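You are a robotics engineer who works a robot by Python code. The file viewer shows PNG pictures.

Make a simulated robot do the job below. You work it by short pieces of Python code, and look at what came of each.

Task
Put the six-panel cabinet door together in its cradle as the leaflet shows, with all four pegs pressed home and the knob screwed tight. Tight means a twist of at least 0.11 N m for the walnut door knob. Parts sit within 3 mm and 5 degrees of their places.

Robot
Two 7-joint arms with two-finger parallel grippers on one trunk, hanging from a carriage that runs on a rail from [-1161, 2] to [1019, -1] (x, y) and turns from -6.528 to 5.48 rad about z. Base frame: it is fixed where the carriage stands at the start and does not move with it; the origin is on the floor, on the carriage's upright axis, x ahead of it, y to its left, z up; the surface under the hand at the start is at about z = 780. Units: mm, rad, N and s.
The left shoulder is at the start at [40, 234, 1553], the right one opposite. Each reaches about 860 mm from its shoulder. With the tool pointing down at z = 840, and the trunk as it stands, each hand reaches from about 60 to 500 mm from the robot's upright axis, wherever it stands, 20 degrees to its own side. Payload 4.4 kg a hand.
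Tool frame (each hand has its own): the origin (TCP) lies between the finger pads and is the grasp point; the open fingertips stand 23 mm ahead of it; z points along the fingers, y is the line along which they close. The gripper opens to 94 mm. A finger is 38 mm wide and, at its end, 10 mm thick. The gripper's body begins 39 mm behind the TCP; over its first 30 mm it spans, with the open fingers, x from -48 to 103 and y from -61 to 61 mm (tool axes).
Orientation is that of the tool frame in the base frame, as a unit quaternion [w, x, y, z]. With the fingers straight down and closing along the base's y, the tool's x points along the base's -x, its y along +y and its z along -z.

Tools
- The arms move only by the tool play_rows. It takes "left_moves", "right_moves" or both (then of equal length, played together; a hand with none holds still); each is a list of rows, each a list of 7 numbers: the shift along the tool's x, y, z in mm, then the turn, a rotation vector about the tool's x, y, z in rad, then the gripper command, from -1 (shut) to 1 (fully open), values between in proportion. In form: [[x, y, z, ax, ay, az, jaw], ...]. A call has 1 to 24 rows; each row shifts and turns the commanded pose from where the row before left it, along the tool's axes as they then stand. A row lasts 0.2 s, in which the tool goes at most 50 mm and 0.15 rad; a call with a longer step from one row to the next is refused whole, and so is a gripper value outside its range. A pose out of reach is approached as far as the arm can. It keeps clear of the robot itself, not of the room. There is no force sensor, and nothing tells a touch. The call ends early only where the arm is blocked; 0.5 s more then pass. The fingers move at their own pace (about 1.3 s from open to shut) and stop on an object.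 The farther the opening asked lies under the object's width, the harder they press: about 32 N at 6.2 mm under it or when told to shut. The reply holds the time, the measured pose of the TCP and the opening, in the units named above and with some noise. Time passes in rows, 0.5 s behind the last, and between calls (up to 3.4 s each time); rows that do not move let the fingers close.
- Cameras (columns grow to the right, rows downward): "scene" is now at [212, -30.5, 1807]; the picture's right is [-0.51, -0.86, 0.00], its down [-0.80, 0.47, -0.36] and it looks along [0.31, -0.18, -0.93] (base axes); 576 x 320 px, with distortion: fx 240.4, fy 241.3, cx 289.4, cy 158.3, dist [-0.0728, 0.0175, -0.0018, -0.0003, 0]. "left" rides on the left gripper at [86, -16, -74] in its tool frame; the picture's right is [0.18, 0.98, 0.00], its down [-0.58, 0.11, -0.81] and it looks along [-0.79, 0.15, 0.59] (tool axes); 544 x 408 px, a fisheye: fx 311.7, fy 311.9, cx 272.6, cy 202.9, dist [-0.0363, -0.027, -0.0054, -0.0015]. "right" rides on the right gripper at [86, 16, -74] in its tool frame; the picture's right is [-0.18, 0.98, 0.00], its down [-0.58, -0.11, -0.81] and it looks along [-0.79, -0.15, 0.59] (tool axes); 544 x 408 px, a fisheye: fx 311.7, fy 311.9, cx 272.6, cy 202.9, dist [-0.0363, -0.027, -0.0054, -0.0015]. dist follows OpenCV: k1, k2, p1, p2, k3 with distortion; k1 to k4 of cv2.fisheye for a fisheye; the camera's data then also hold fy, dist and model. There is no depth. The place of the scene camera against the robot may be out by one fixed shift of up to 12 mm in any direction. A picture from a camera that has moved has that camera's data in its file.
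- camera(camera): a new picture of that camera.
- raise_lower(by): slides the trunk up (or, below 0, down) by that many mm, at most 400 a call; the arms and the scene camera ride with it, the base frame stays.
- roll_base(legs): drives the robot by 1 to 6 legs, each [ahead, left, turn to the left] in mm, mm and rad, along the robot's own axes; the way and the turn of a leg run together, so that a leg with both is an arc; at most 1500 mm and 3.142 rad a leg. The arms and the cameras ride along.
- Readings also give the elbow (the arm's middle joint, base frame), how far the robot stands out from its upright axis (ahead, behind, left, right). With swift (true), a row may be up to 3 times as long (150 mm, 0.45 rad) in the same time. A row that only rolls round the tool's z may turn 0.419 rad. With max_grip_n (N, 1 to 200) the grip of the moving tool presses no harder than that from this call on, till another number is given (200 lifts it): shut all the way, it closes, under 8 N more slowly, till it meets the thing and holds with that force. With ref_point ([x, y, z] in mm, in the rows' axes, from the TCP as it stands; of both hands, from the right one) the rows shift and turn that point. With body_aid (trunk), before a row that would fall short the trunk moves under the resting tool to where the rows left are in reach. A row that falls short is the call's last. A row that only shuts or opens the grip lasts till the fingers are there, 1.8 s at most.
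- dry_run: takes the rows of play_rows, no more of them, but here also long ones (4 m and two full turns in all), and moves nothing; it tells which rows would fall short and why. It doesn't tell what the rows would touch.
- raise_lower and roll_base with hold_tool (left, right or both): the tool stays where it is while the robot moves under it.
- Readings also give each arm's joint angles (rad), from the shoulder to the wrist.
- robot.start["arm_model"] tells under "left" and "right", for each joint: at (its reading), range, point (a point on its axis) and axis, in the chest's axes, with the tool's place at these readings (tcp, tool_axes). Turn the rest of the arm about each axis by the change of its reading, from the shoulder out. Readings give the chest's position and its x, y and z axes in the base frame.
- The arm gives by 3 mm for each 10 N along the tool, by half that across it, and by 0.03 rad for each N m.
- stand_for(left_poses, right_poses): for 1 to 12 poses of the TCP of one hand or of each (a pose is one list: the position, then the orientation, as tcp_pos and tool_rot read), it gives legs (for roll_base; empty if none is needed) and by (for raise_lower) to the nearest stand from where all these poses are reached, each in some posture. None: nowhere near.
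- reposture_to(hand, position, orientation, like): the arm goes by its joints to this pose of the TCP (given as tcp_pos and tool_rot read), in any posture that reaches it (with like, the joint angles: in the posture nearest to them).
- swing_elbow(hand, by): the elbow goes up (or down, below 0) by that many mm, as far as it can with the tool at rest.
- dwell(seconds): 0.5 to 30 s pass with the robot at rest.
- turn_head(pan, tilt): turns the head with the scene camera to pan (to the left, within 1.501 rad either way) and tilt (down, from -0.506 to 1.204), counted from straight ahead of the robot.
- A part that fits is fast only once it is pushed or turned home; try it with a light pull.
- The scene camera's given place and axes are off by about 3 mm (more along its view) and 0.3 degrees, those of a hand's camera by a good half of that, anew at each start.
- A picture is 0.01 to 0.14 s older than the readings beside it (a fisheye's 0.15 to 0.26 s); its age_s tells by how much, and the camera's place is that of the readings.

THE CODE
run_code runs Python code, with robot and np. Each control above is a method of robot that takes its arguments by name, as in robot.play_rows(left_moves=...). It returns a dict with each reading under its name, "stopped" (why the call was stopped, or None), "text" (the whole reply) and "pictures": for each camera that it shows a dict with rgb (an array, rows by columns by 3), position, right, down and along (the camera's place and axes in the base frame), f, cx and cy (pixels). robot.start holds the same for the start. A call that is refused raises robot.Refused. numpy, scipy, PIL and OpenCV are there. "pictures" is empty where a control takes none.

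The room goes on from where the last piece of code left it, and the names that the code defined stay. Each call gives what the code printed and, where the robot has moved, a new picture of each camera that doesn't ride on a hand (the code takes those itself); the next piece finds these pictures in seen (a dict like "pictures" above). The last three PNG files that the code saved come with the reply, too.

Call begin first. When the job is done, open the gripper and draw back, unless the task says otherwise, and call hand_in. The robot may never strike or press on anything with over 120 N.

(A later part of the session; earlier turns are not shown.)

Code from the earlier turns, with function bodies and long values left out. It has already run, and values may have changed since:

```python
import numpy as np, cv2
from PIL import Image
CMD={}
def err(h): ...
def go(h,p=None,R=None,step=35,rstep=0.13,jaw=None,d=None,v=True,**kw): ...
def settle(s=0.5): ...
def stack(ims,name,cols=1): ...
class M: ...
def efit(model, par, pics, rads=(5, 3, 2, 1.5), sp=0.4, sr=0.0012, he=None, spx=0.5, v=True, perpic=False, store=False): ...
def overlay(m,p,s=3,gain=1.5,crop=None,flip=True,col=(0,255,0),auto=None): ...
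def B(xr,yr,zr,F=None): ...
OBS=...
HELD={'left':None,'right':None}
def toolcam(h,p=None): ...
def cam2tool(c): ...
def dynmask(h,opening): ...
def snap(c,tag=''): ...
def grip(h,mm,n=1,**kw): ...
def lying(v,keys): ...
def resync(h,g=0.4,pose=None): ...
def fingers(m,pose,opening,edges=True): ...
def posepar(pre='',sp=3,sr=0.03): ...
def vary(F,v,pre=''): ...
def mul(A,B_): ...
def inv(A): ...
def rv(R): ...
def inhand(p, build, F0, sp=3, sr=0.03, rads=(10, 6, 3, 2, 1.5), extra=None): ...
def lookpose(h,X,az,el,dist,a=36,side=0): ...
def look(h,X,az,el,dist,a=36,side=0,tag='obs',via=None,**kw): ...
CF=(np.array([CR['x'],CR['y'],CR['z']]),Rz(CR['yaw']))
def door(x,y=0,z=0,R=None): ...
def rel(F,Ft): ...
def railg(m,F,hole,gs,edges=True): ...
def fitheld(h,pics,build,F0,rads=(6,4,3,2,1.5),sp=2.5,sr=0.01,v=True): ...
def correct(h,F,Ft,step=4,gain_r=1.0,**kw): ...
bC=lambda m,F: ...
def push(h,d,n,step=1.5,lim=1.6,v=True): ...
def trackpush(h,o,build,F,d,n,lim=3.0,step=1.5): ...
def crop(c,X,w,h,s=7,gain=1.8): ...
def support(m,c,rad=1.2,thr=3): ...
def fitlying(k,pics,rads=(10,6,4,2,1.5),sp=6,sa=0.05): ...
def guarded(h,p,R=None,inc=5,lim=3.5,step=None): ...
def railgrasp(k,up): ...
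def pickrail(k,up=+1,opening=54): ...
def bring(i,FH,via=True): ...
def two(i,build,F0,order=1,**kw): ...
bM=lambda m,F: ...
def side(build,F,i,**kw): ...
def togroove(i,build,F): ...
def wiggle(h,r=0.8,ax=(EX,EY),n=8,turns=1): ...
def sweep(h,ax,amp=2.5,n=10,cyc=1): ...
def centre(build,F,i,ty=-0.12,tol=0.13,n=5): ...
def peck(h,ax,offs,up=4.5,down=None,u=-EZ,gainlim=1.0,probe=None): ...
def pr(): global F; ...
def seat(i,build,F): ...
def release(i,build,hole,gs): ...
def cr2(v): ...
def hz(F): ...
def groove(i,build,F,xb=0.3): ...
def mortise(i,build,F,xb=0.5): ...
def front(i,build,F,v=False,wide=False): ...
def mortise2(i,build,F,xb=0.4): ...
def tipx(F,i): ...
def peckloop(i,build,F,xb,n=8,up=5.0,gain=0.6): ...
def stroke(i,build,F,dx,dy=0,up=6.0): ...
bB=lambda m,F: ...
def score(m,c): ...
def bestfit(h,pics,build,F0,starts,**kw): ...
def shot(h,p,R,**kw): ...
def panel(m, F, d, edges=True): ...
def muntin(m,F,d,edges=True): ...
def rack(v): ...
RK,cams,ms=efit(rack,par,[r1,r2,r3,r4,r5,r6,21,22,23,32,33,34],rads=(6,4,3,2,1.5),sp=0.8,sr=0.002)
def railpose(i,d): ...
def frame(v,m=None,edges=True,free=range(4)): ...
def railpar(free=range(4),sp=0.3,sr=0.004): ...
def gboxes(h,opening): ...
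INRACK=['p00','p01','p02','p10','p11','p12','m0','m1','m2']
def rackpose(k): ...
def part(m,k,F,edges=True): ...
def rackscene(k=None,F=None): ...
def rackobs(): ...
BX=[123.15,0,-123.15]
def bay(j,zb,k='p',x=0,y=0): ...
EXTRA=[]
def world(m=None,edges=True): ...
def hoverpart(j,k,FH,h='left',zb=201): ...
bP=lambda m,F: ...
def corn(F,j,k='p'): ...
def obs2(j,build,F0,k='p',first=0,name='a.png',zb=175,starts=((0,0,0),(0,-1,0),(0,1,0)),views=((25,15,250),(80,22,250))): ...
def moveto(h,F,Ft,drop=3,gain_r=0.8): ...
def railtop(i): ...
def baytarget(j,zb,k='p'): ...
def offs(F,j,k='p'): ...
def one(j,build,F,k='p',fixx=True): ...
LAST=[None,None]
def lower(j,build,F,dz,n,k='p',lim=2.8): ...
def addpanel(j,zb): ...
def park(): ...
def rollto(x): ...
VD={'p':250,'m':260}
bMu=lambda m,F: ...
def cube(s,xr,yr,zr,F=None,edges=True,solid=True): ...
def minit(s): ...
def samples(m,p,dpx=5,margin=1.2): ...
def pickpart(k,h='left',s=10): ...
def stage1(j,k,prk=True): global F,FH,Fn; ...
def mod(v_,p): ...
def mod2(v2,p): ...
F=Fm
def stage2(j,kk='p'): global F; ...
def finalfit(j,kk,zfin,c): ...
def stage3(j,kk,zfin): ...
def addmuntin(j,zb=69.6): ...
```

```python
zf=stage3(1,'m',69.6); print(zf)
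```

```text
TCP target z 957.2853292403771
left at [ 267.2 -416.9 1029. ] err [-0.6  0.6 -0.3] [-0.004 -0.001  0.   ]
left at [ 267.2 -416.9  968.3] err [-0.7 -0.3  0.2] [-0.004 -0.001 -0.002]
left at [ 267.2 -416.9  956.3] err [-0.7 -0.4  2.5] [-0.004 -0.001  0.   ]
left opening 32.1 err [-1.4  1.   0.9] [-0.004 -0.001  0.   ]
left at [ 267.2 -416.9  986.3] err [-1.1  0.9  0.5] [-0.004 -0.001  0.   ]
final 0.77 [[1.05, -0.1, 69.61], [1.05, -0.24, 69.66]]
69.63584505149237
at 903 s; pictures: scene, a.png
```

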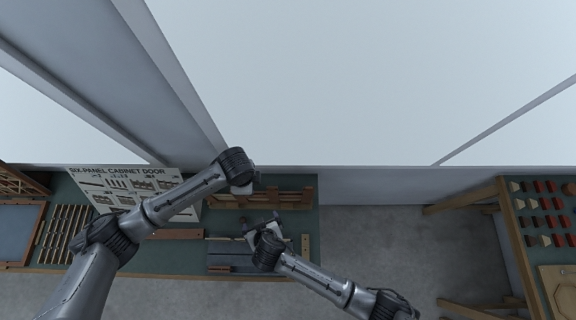

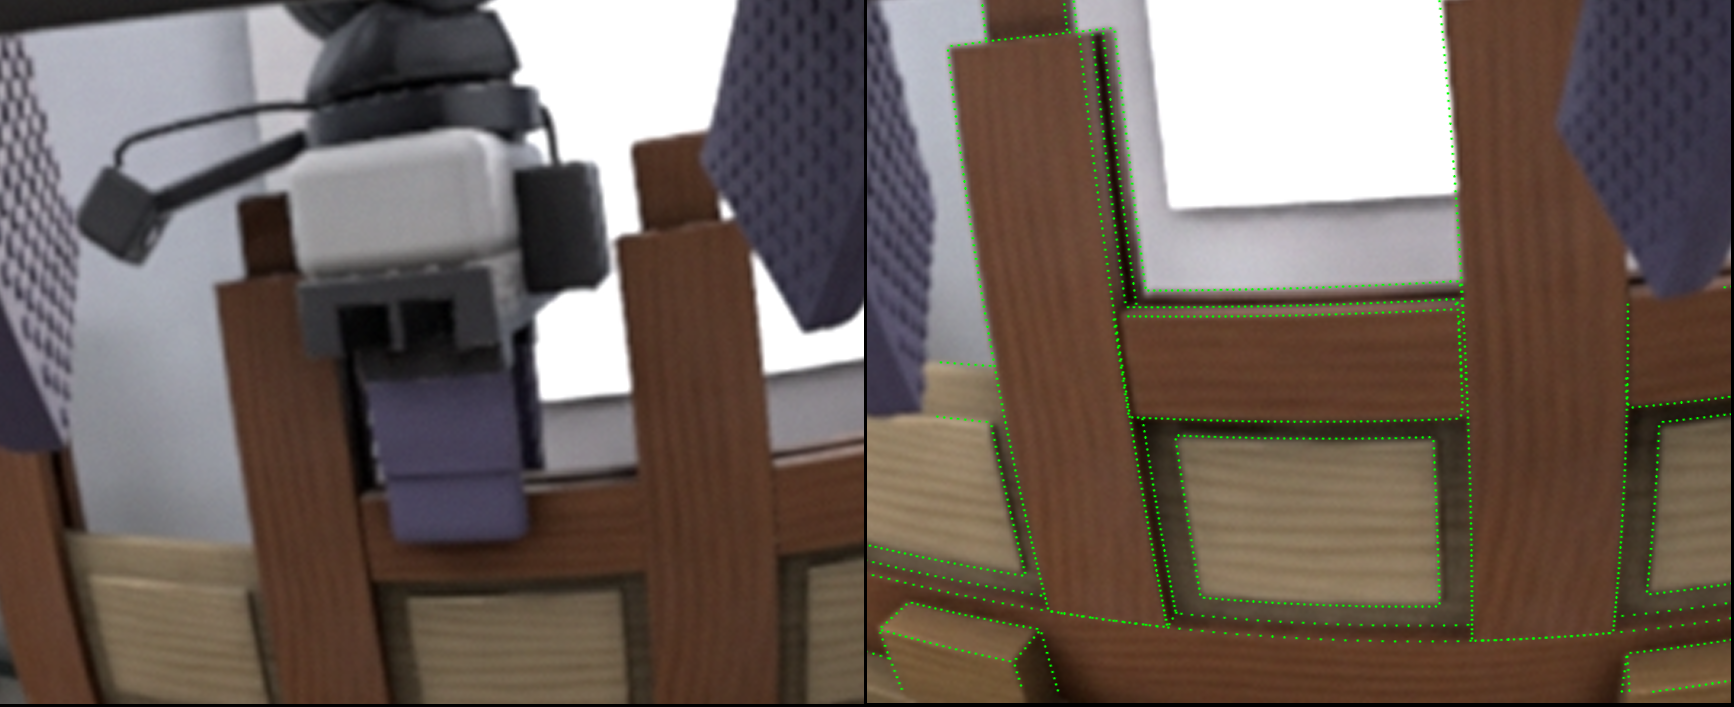

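```python
addmuntin(1)
stage1(0,'m0')
```

```text
base [255.1, -1.9, -1.565] stopped None
left opening 40.1 err [0.2 0.2 0.8] [-0.002 -0.001 -0.   ]
[np.float64(0.69), np.float64(0.69), np.float64(0.69)]
support (0.7992277992277992, 259) (0.8351254480286738, 558) true tool - cmd [ 0.77  1.11 -0.45] [-0.0035 -0.001   0.001 ]
left at [ 415.7 -152.7  824.7] err [-2.5 -0.1  0.7] [ 0.006 -0.002 -0.   ]
left opening 21.6 err [-2.2 -0.1  0.3] [ 0.006 -0.002 -0.   ]
left at [ 415.7 -152.7  844.7] err [-1.   0.2 -0.3] [ 0.006 -0.002 -0.   ]
left cmd [ 391.  -418.1 1090.4] err [-0.5 -0.6 -1.2] [ 0.    -0.001  0.   ] open 21.6
scores [(np.float64(0.69), [124.2, -1.4, 229.7]), (np.float64(0.69), [124.3, -1.4, 229.6]), (np.float64(0.69), [124.3, -1.5, 229.6]), (np.float64(0.69), [124.2, -1.4, 229.7]), (np.float64(0.69), [124.3, -1.5, 229.6])]
[[0.87, -0.89, 201.61], [0.87, -1.15, 201.7]] [0.0068 0.0009 0.0001]
at 928 s; pictures: scene, pick.png, a.png
```

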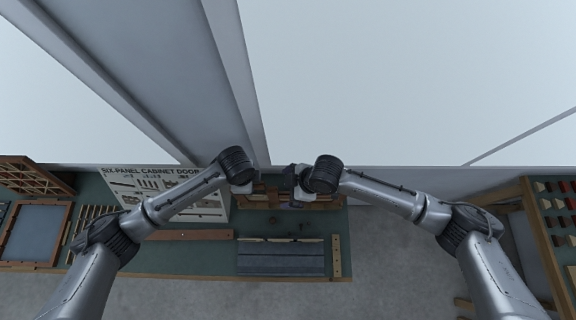

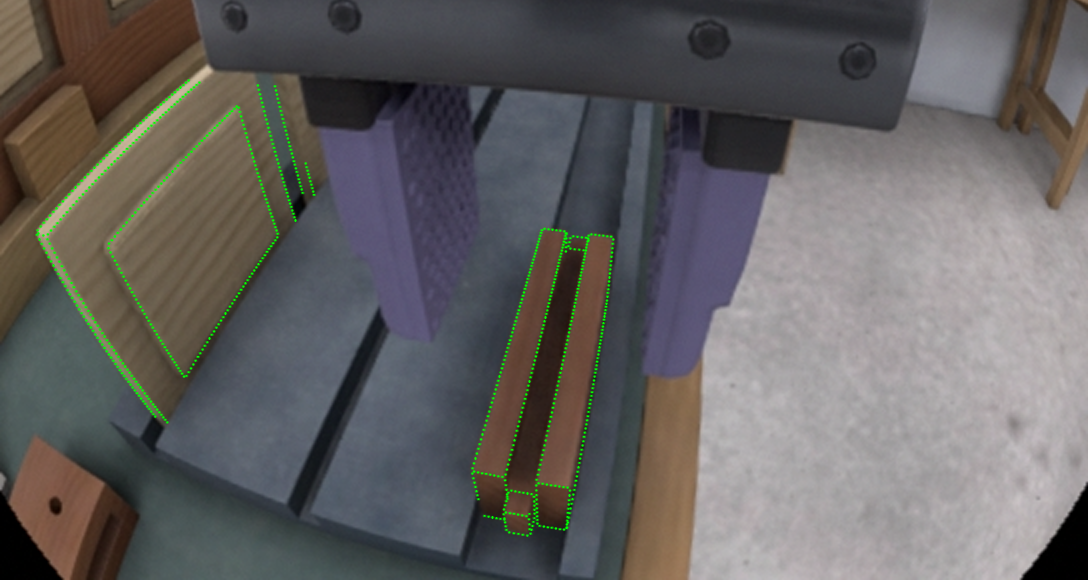

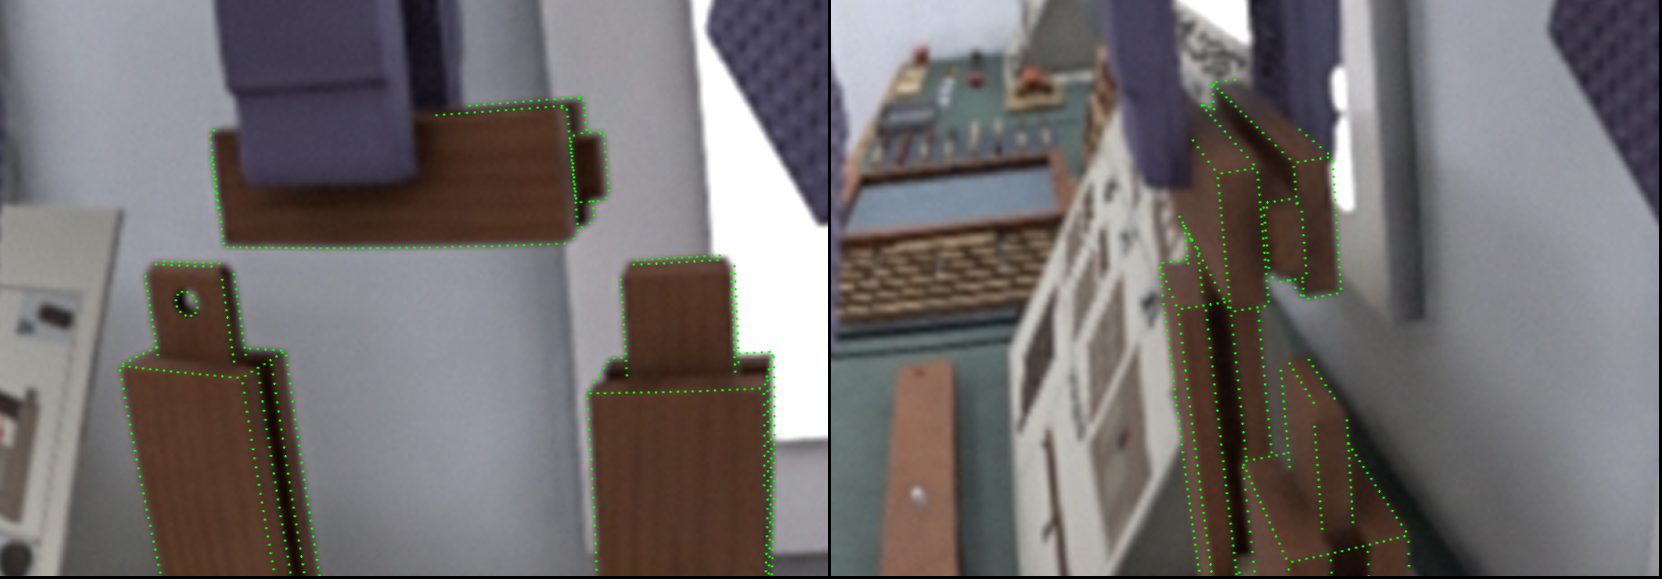

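```python
assert abs(offs(F,0,'m')[:,:2]).max()<3
ok=stage2(0,'m')
if ok:
    zf=stage3(0,'m',69.6); print(zf)
```

```text
left at [ 390.1 -416.8 1061.8] err [-2.  -1.5 -0.9] [-0.     0.     0.003]
scores [(np.float64(0.76), [123.1, -0.6, 200.6]), (np.float64(0.76), [123.1, -0.7, 200.6]), (np.float64(0.76), [123.1, -0.7, 200.6])]
[[-0.24, -0.39, 172.69], [-0.24, -0.39, 172.59]] [ 0.001  -0.0011 -0.0027]
  corners [[-0.19, -0.59, 171.78], [-0.19, -0.59, 171.81]] [ 0.0005  0.0003 -0.0025]
  corners [[-0.12, -0.49, 170.02], [-0.12, -0.54, 170.03]] [ 0.0004  0.0001 -0.0021]
  corners [[-0.1, -0.52, 167.18], [-0.1, -0.55, 167.22]] [ 0.0004  0.0005 -0.0022]
  corners [[-0.12, -0.5, 164.4], [-0.12, -0.64, 164.47]] [-0.      0.0007 -0.0011]
  corners [[-0.08, -0.45, 162.09], [-0.08, -0.65, 162.2]] [-0.0003  0.0011 -0.0005]
  corners [[-0.09, -0.19, 159.74], [-0.09, -0.44, 159.91]] [-0.0008  0.0018  0.0001]
  corners [[-0.12, -0.0, 156.38], [-0.11, -0.26, 156.7]] [-0.0012  0.0033  0.0001]
True (array([-0. ,  0.1, -0.8]), array([-0.   ,  0.   ,  0.003]))
TCP target z 957.3256324417605
left at [ 390.1 -416.8 1029.3] err [ 0.6 -0.9  0. ] [-0.     0.     0.003]
left at [ 390.1 -416.8  968.3] err [ 0.8  0.3 -0.4] [-0.     0.     0.003]
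lag [-1.2 -1.8  3. ] at step 6 of 6; backed off
left opening 32.3 err [-0.9 -0.6 -0.4] [-0.     0.     0.003]
left at [ 390.1 -416.8  991.3] err [ 0.2 -1.6 -0.2] [-0.     0.     0.005]
final 0.79 [[0.81, 0.2, 69.59], [0.81, -0.06, 69.7]]
69.64446961644005
at 961 s; pictures: scene, b.png, c.png, a.png
```

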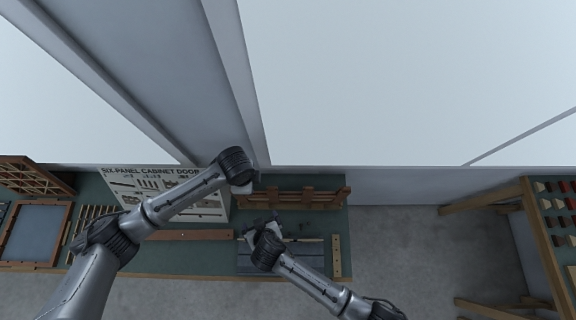

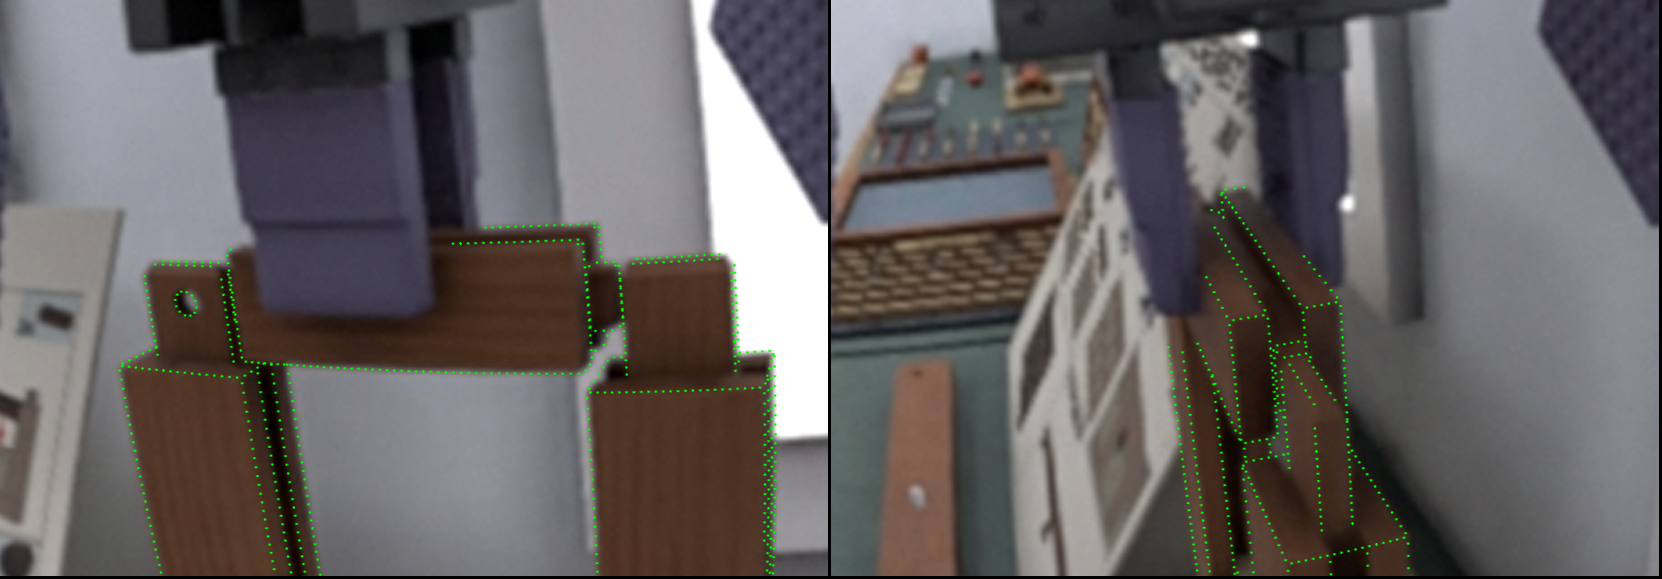

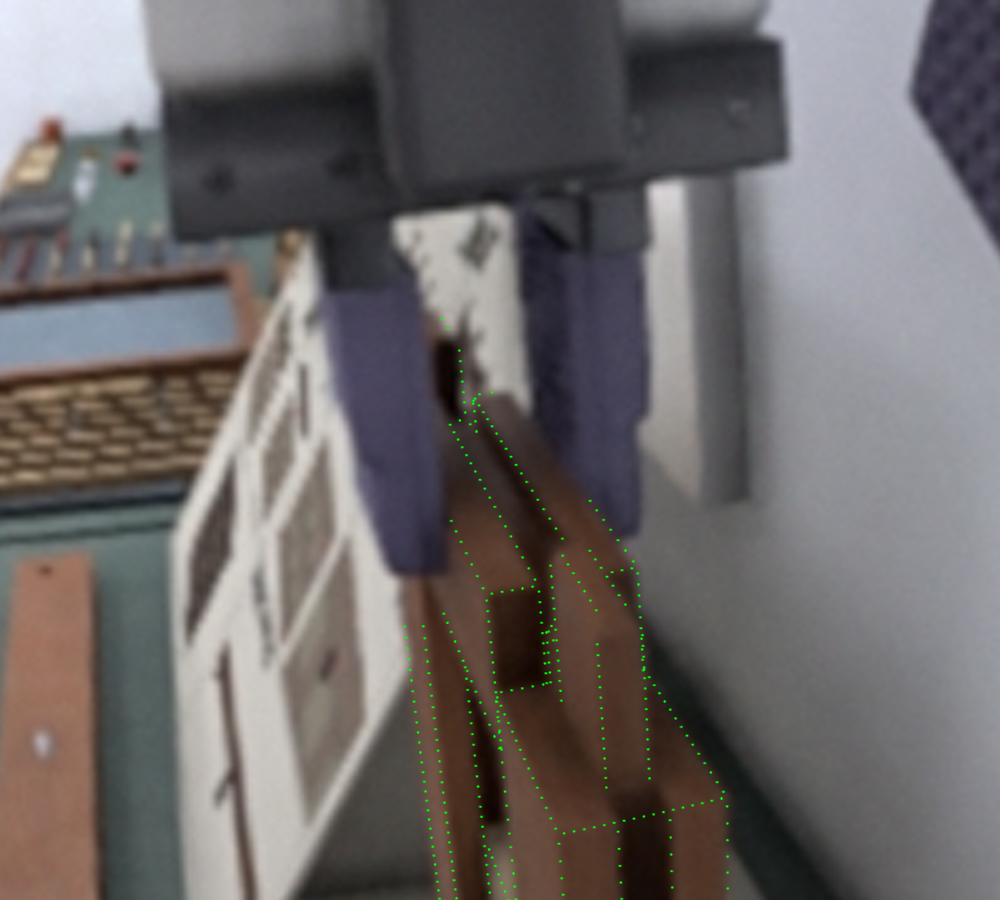

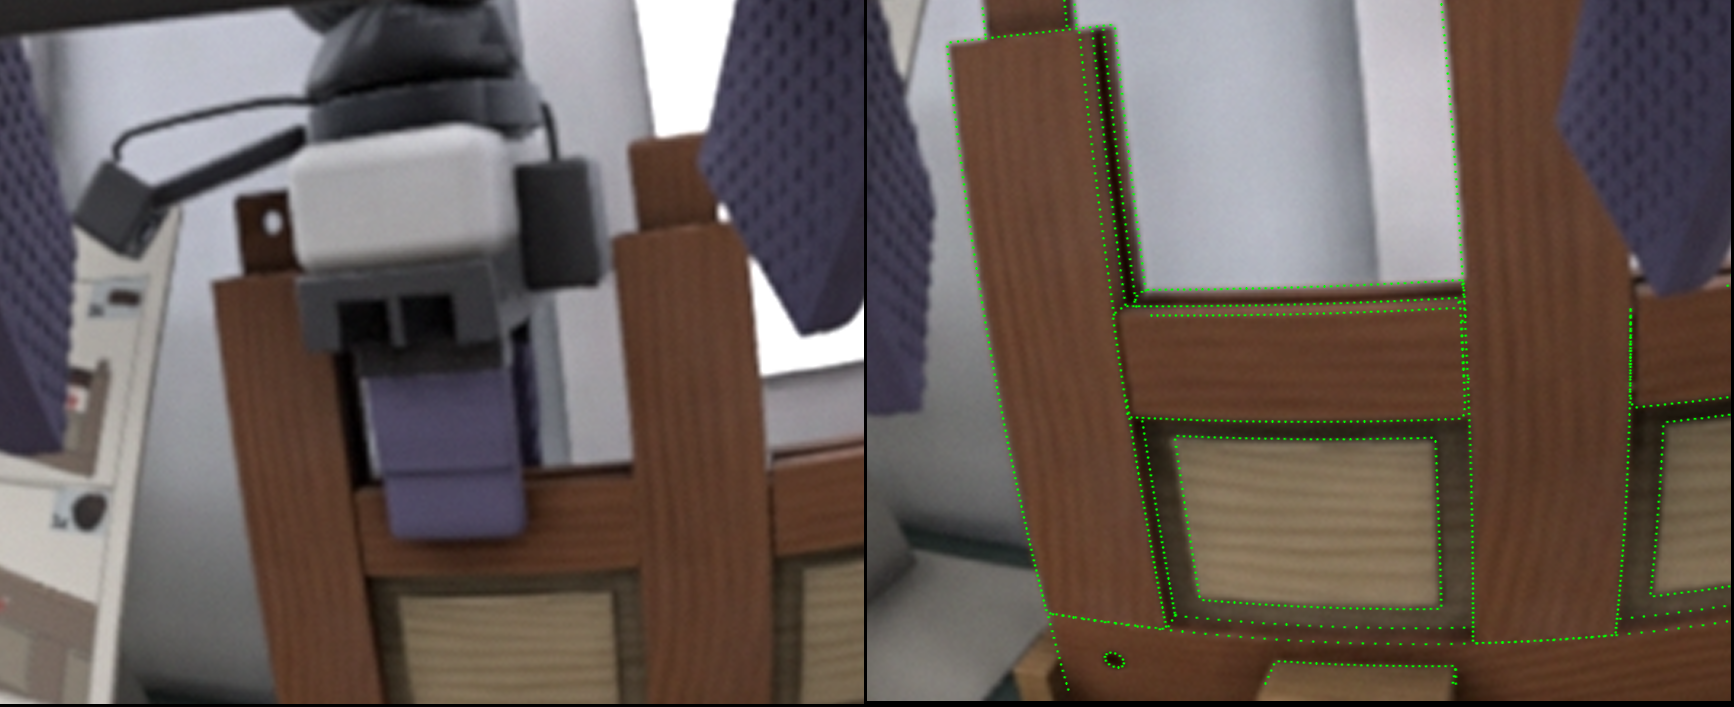

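```python
addmuntin(0)
stage1(0,'p10')
```

```text
base [256.1, 0.4, -1.564] stopped None
left opening 26.1 err [-0.   0.7  0.2] [-0.001  0.    -0.   ]
[np.float64(0.63), np.float64(0.63), np.float64(0.62)]
support (0.8009259259259259, 216) (0.8067796610169492, 295) true tool - cmd [ 0.62 -0.2  -0.03] [-0.0038 -0.0015  0.0004]
left at [ 415.7 -262.9  879.7] err [-0.6  0.4 -0.5] [ 0.006  0.008 -0.   ]
left opening 5.1 err [-0.5  0.5 -0.5] [ 0.006  0.008 -0.   ]
left at [ 415.7 -262.9  899.7] err [-0.5  1.2  1.5] [0.006 0.008 0.002]
left cmd [ 391.  -418.1 1145.1] err [ 0.7  0.1 -0.9] [ 0.001  0.002 -0.003] open 5.0
scores [(np.float64(0.68), [123.0, -0.7, 284.4]), (np.float64(0.68), [123.1, -0.8, 284.4]), (np.float64(0.68), [123.0, -0.9, 284.4]), (np.float64(0.68), [123.0, -0.7, 284.4]), (np.float64(0.53), [122.4, 1.4, 284.8])]
[[-0.37, -0.22, 201.14], [-0.37, -0.55, 201.21]] [0.0017 0.0007 0.0008]
at 984 s; pictures: scene, pick.png, a.png
```

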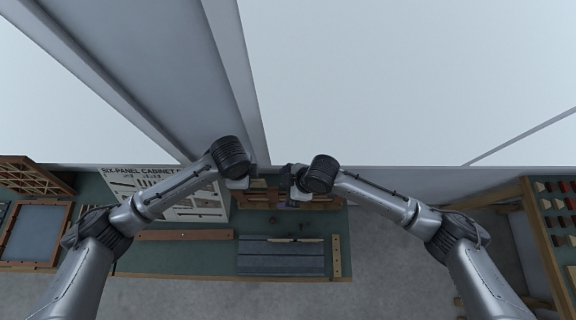

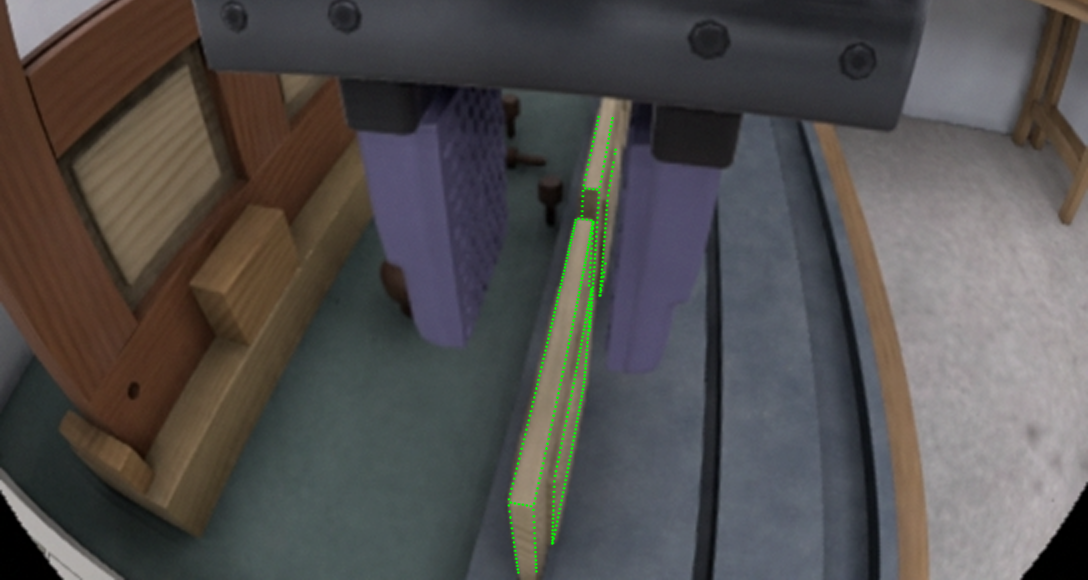

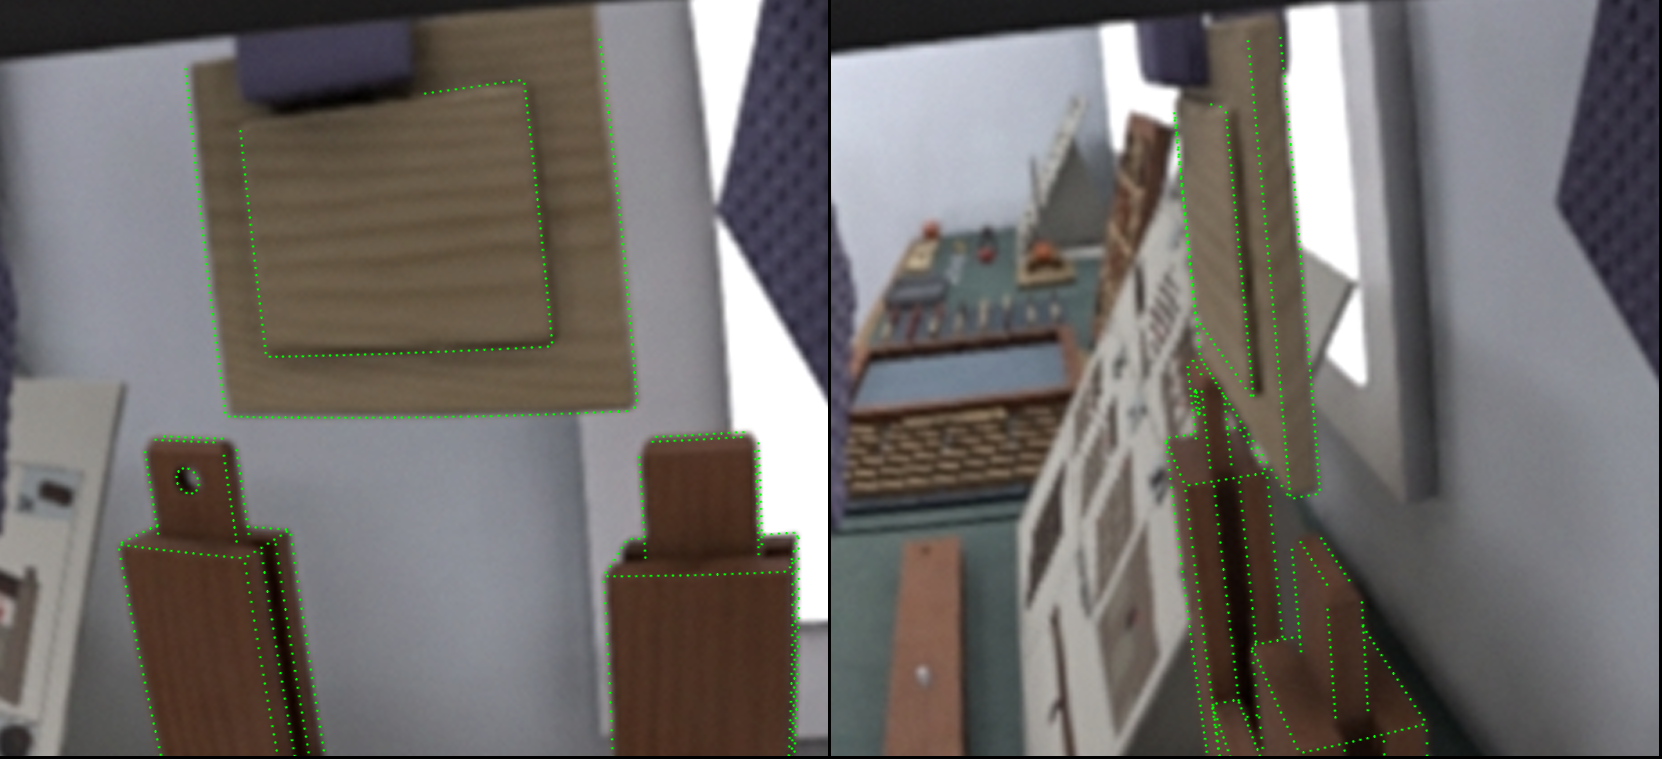

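```python
assert abs(offs(F,0,'p')[:,:2]).max()<3
ok=stage2(0,'p')
if ok:
    zf=stage3(0,'p',90.6); print(zf)
```

```text
left at [ 391.3 -417.6 1117. ] err [-0.  -0.1 -2.1] [0.002 0.003 0.001]
scores [(np.float64(0.7), [124.1, -0.3, 256.4]), (np.float64(0.7), [124.1, -0.4, 256.5]), (np.float64(0.69), [124.0, -0.2, 256.5])]
[[0.85, 0.19, 173.29], [0.85, -0.2, 173.18]] [ 0.001  -0.0011  0.0014]
  [[-0.06, 0.03, 172.06], [-0.06, -0.34, 172.08]] [0.0002 0.0002 0.0012]
  corners [[0.04, 0.03, 171.59], [0.04, -0.51, 171.53]] [ 0.0008 -0.0006  0.0031]
  corners [[0.05, 0.58, 170.27], [0.06, -0.16, 170.15]] [ 0.0033 -0.0012  0.0051]
lag 3.1354931933105945 (array([0.2, 0.1, 0.8]), array([0.003, 0.002, 0.002]))
False (array([0.2, 0.1, 0.8]), array([0.003, 0.002, 0.002]))
at 999 s; pictures: scene, b.png, c.png
```

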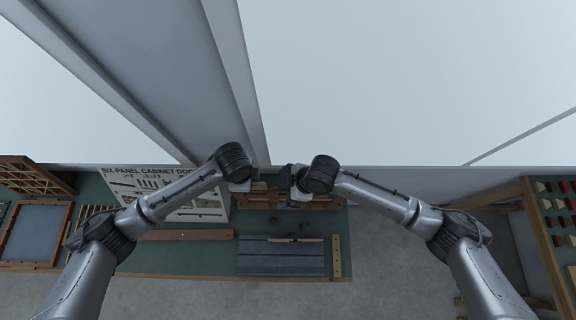

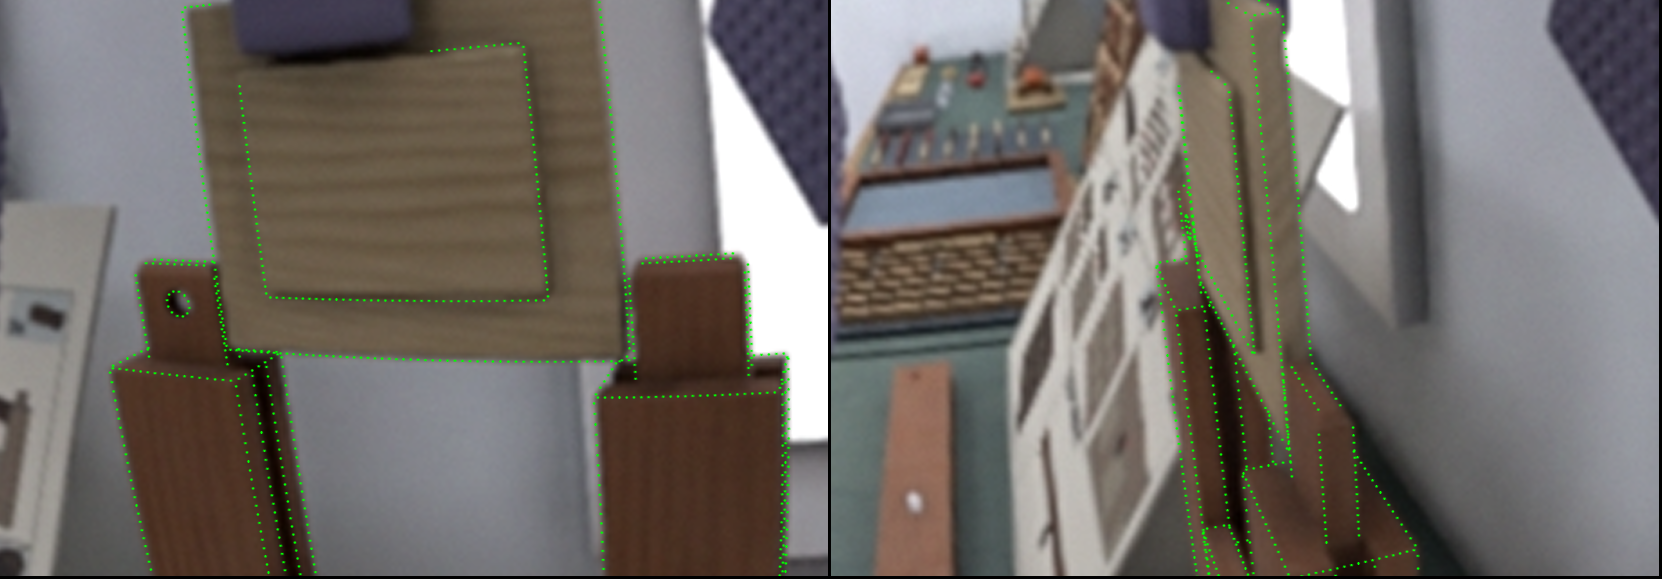

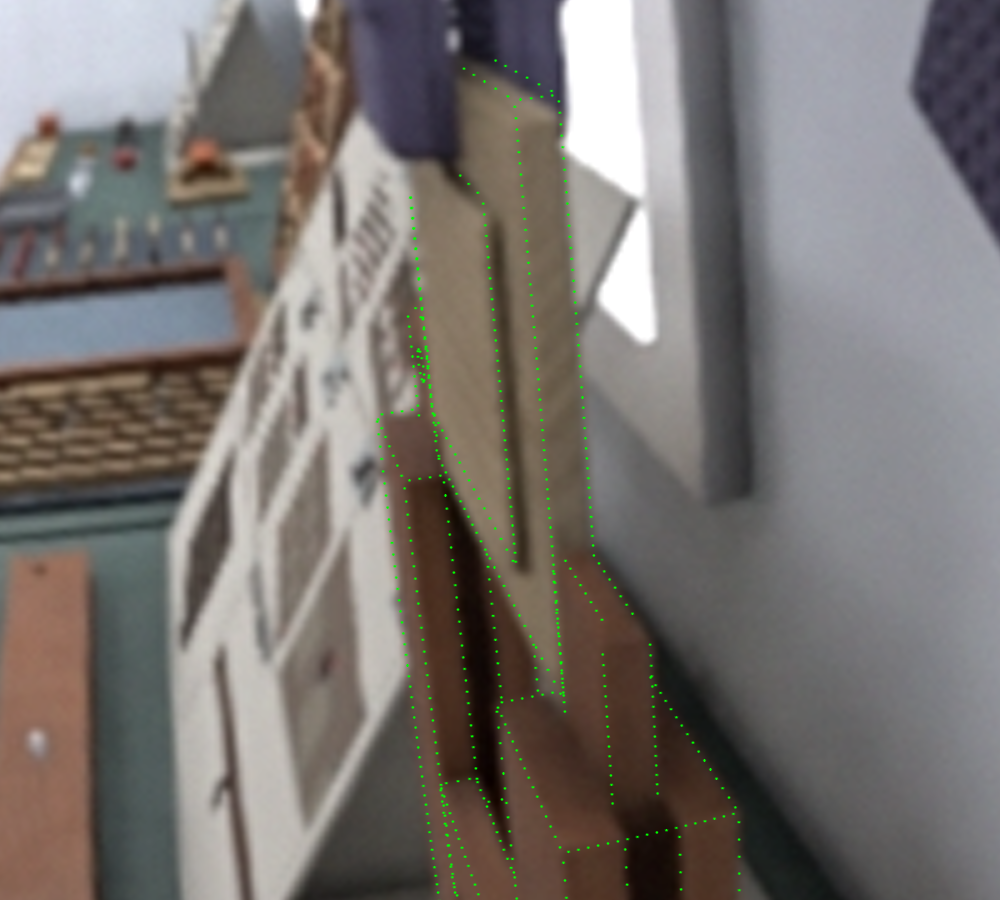

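```python
J=door(BX[0],0,190)[0]
o2=snap('right'); 
F2,cams,ms=bestfit('left',[o2],bP,F,[(0,0,0),(0,0,-2),(0,0,-4),(0,0,-6),(0,0,2)],rads=(4,3,2,1.5,1.5),sr=0.005,sp=1.0); print(np.round(offs(F2,0,'p'),2).tolist(),np.round(rv(F2[1]@CF[1].T),4))
Image.fromarray(overlay(ms[0],cams[0],5,1.4,auto=(J,100,90))).save('c.png'); print(CMD['left'][0],err('left'))
```

```text
scores [(np.float64(0.69), [123.3, -0.2, 251.2]), (np.float64(0.69), [122.9, -0.2, 253.1]), (np.float64(0.68), [123.6, -0.3, 250.6]), (np.float64(0.68), [122.6, -0.2, 255.0]), (np.float64(0.67), [123.9, -0.4, 250.0])]
[[0.28, 0.6, 168.14], [0.29, -0.25, 167.78]] [ 0.0024 -0.0037  0.0062]
[ 390.5655186  -417.48895539 1110.70684854] (array([0.2, 0.1, 0.8]), array([0.003, 0.002, 0.002]))
at 999 s; pictures: c.png
```

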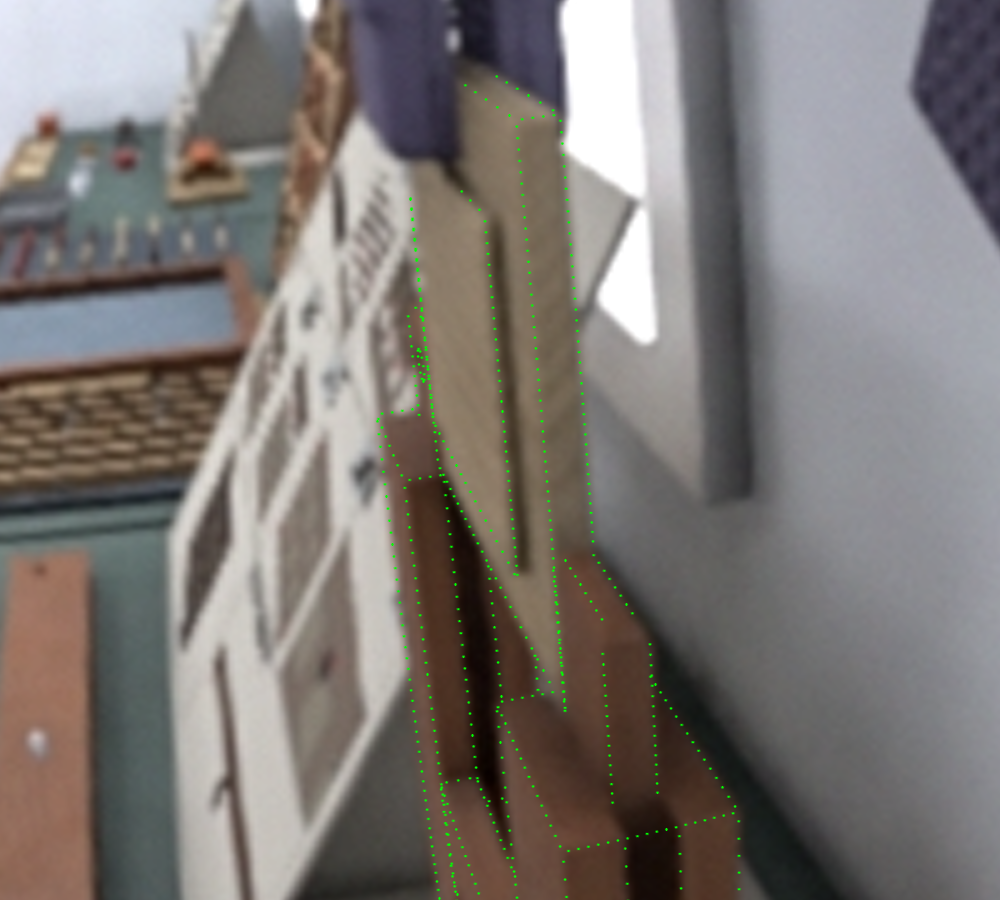

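```python
o1=look('right',J,25,15,VD['p'],mind=10)
F2,cams,ms=bestfit('left',[o1,o2],bP,F2,[(0,0,0),(0,0,-1.5),(0,0,1.5)],rads=(4,3,2,1.5,1.5),sr=0.005,sp=1.0); print(np.round(offs(F2,0,'p'),2).tolist(),np.round(rv(F2[1]@CF[1].T),4))
F=F2; ims=[overlay(ms[0],cams[0],4,1.3,auto=(J,100,80))]
F,ok=lower(0,bP,F,2.0,3,'p'); print(ok,err('left'))
ims.append(overlay(LAST[1],LAST[0],4,1.3,auto=(J,100,80))); stack(ims,'a.png',2)
```

```text
scores [(np.float64(0.67), [123.1, -0.2, 250.5]), (np.float64(0.67), [123.1, -0.2, 250.6]), (np.float64(0.67), [123.2, -0.3, 250.4])]
[[-0.0, 0.54, 167.38], [-0.0, -0.27, 167.17]] [ 0.0018 -0.0021  0.0058]
  corners [[0.14, -0.11, 166.83], [0.14, -0.71, 166.61]] [ 0.0004 -0.0023  0.0037]
  corners [[0.15, -0.09, 163.27], [0.15, -0.51, 163.14]] [ 0.     -0.0014  0.0017]
  corners [[0.1, 0.13, 161.5], [0.1, -0.12, 161.47]] [-0.0003 -0.0003 -0.    ]
True (array([-0.2, -1.3, -0.1]), array([0.003, 0.002, 0.002]))
at 1003 s; pictures: scene, a.png
```

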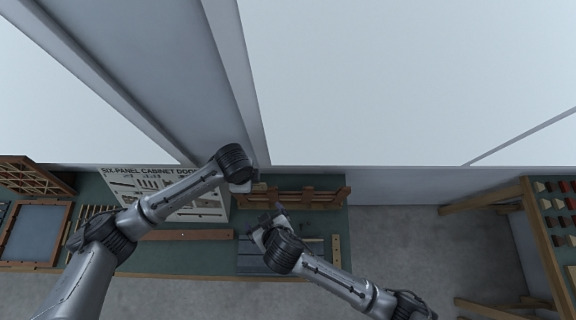

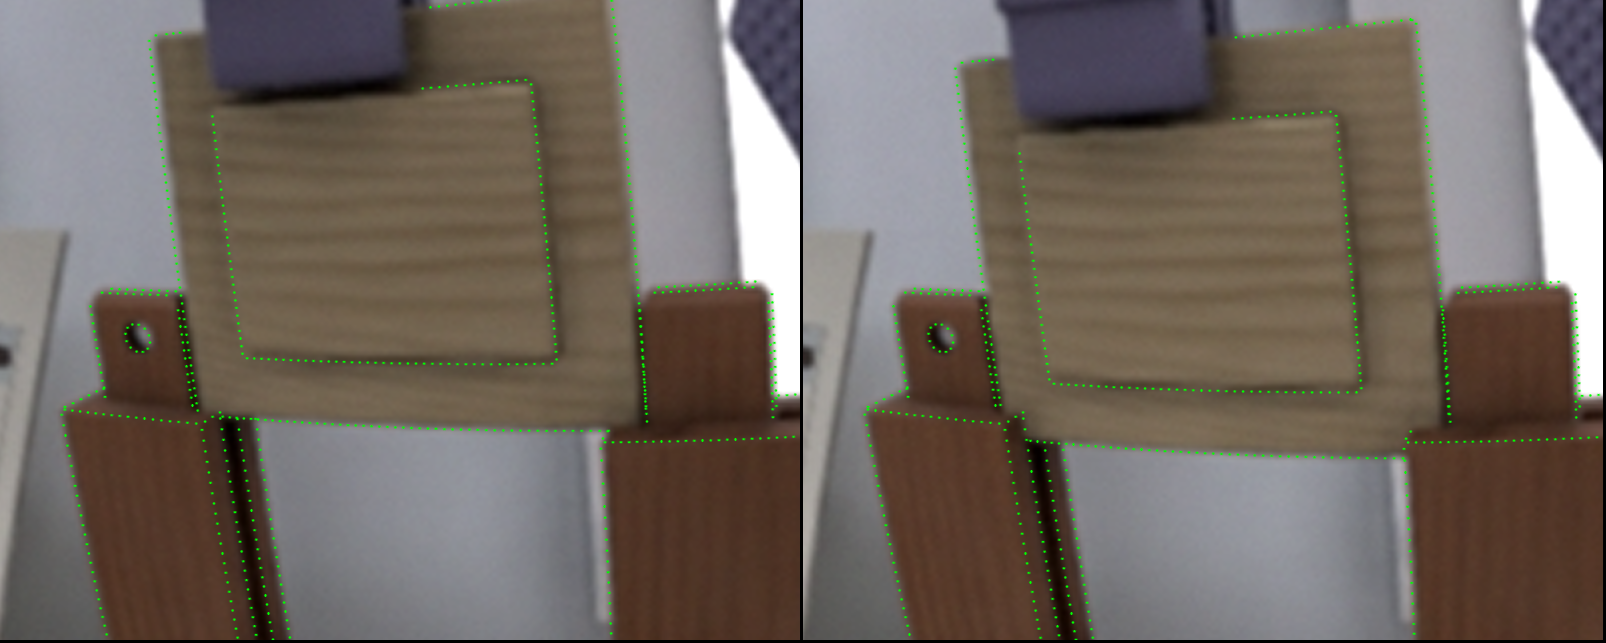

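```python
zf=stage3(0,'p',90.6); print(zf)
```

```text
TCP target z 1033.8228189381243
left at [ 390.6 -417.5 1089.7] err [-0.3 -0.2  0.8] [0.003 0.002 0.002]
left at [ 390.6 -417.5 1044.8] err [-0.2 -0.1 -1.8] [0.003 0.002 0.002]
lag [-1.  -0.7  3. ] at step 5 of 6; backed off
left opening 14.0 err [-1.7  0.5  1. ] [0.003 0.002 0.002]
left at [ 390.6 -417.5 1069.8] err [-0.8 -0.8  0.3] [0.003 0.002 0.004]
final 0.55 [[-1.43, 0.18, 90.08], [-1.43, -0.06, 90.26]]
90.1669986296216
at 1019 s; pictures: scene, a.png
```

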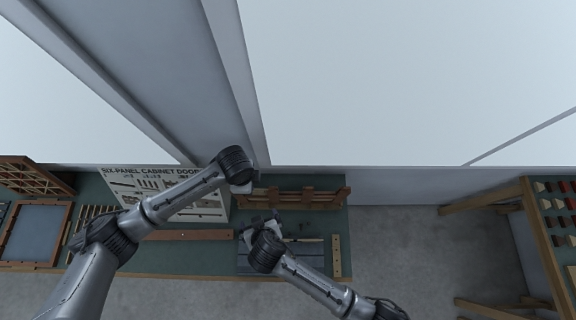

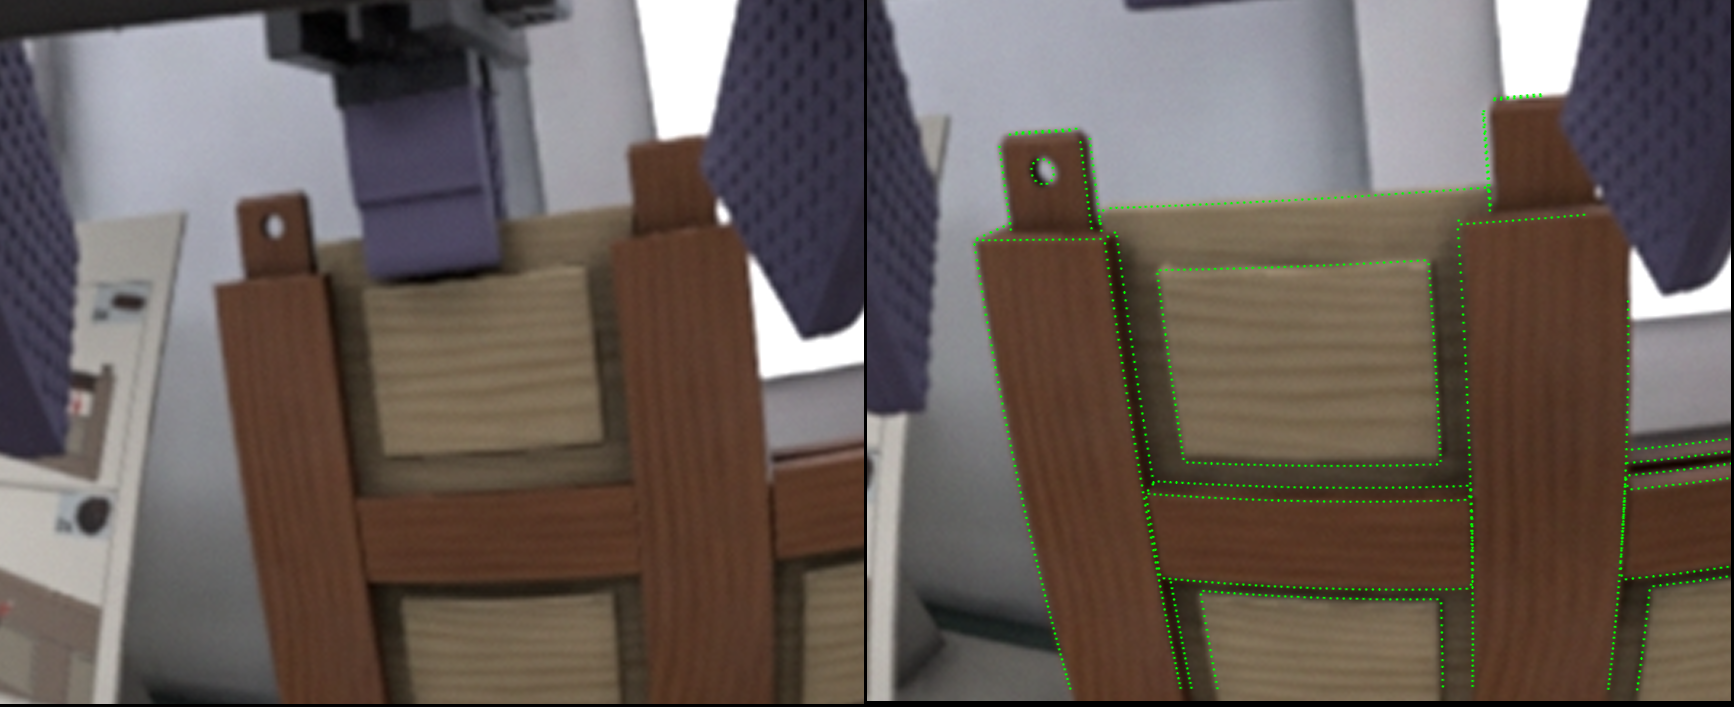

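```python
addpanel(0,90.5)
stage1(1,'p11')
assert abs(offs(F,1,'p')[:,:2]).max()<3
ok=stage2(1,'p')
```

```text
base [132.4, -1.0, -1.564] stopped None
left opening 26.0 err [ 0.4  0.4 -0.6] [ 0.002 -0.001 -0.   ]
[np.float64(0.57), np.float64(0.57), np.float64(0.57)]
support (0.8119266055045872, 218) (0.8226299694189603, 327) true tool - cmd [0.58 1.11 0.08] [ 0.0056 -0.002   0.0005]
left at [ 303.4 -263.   879.7] err [-0.7  0.6  1.4] [-0.002  0.006  0.002]
left opening 5.2 err [-0.7  0.6  1.4] [-0.002  0.006  0.002]
left at [ 303.4 -263.   899.7] err [-0.1 -0.   0.9] [-0.002  0.006  0.002]
left cmd [ 267.9 -417.9 1145.1] err [-0.3 -0.6  0.3] [-0.001  0.002 -0.   ] open 4.8
scores [(np.float64(0.7), [1.3, -0.3, 284.1]), (np.float64(0.7), [1.1, -0.2, 284.1]), (np.float64(0.7), [1.2, -0.3, 284.1]), (np.float64(0.69), [1.2, -0.2, 284.0]), (np.float64(0.56), [0.7, 1.5, 284.3])]
[[1.25, -0.2, 200.84], [1.26, -1.02, 200.89]] [-0.0022  0.0004  0.0073]
left at [ 266.6 -417.6 1117.3] err [-0.8 -0.6 -0.7] [-0.003  0.003 -0.001]
scores [(np.float64(0.66), [-0.1, 0.6, 256.3]), (np.float64(0.66), [-0.1, 0.5, 256.3]), (np.float64(0.66), [-0.1, 0.5, 256.3])]
[[-0.15, 0.11, 173.12], [-0.15, -0.01, 173.18]] [-0.0045  0.0006  0.    ]
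  corners [[-0.0, -0.32, 172.85], [-0.0, -0.27, 172.79]] [-0.0058 -0.0006 -0.0018]
  corners [[0.15, -0.81, 169.12], [0.15, -0.62, 168.91]] [-0.0063 -0.0022 -0.0033]
  corners [[0.32, -0.56, 167.58], [0.32, -0.38, 167.21]] [-0.0063 -0.0038 -0.0032]
  corners [[0.45, -0.44, 165.36], [0.45, -0.36, 164.86]] [-0.0062 -0.0052 -0.0021]
  corners [[0.58, -0.33, 162.86], [0.59, -0.42, 162.25]] [-0.0065 -0.0064 -0.0004]
True (array([-0.2,  0.2, -0.8]), array([-0.001,  0.002, -0.001]))
at 1058 s; pictures: scene, a.png, b.png, c.png
```

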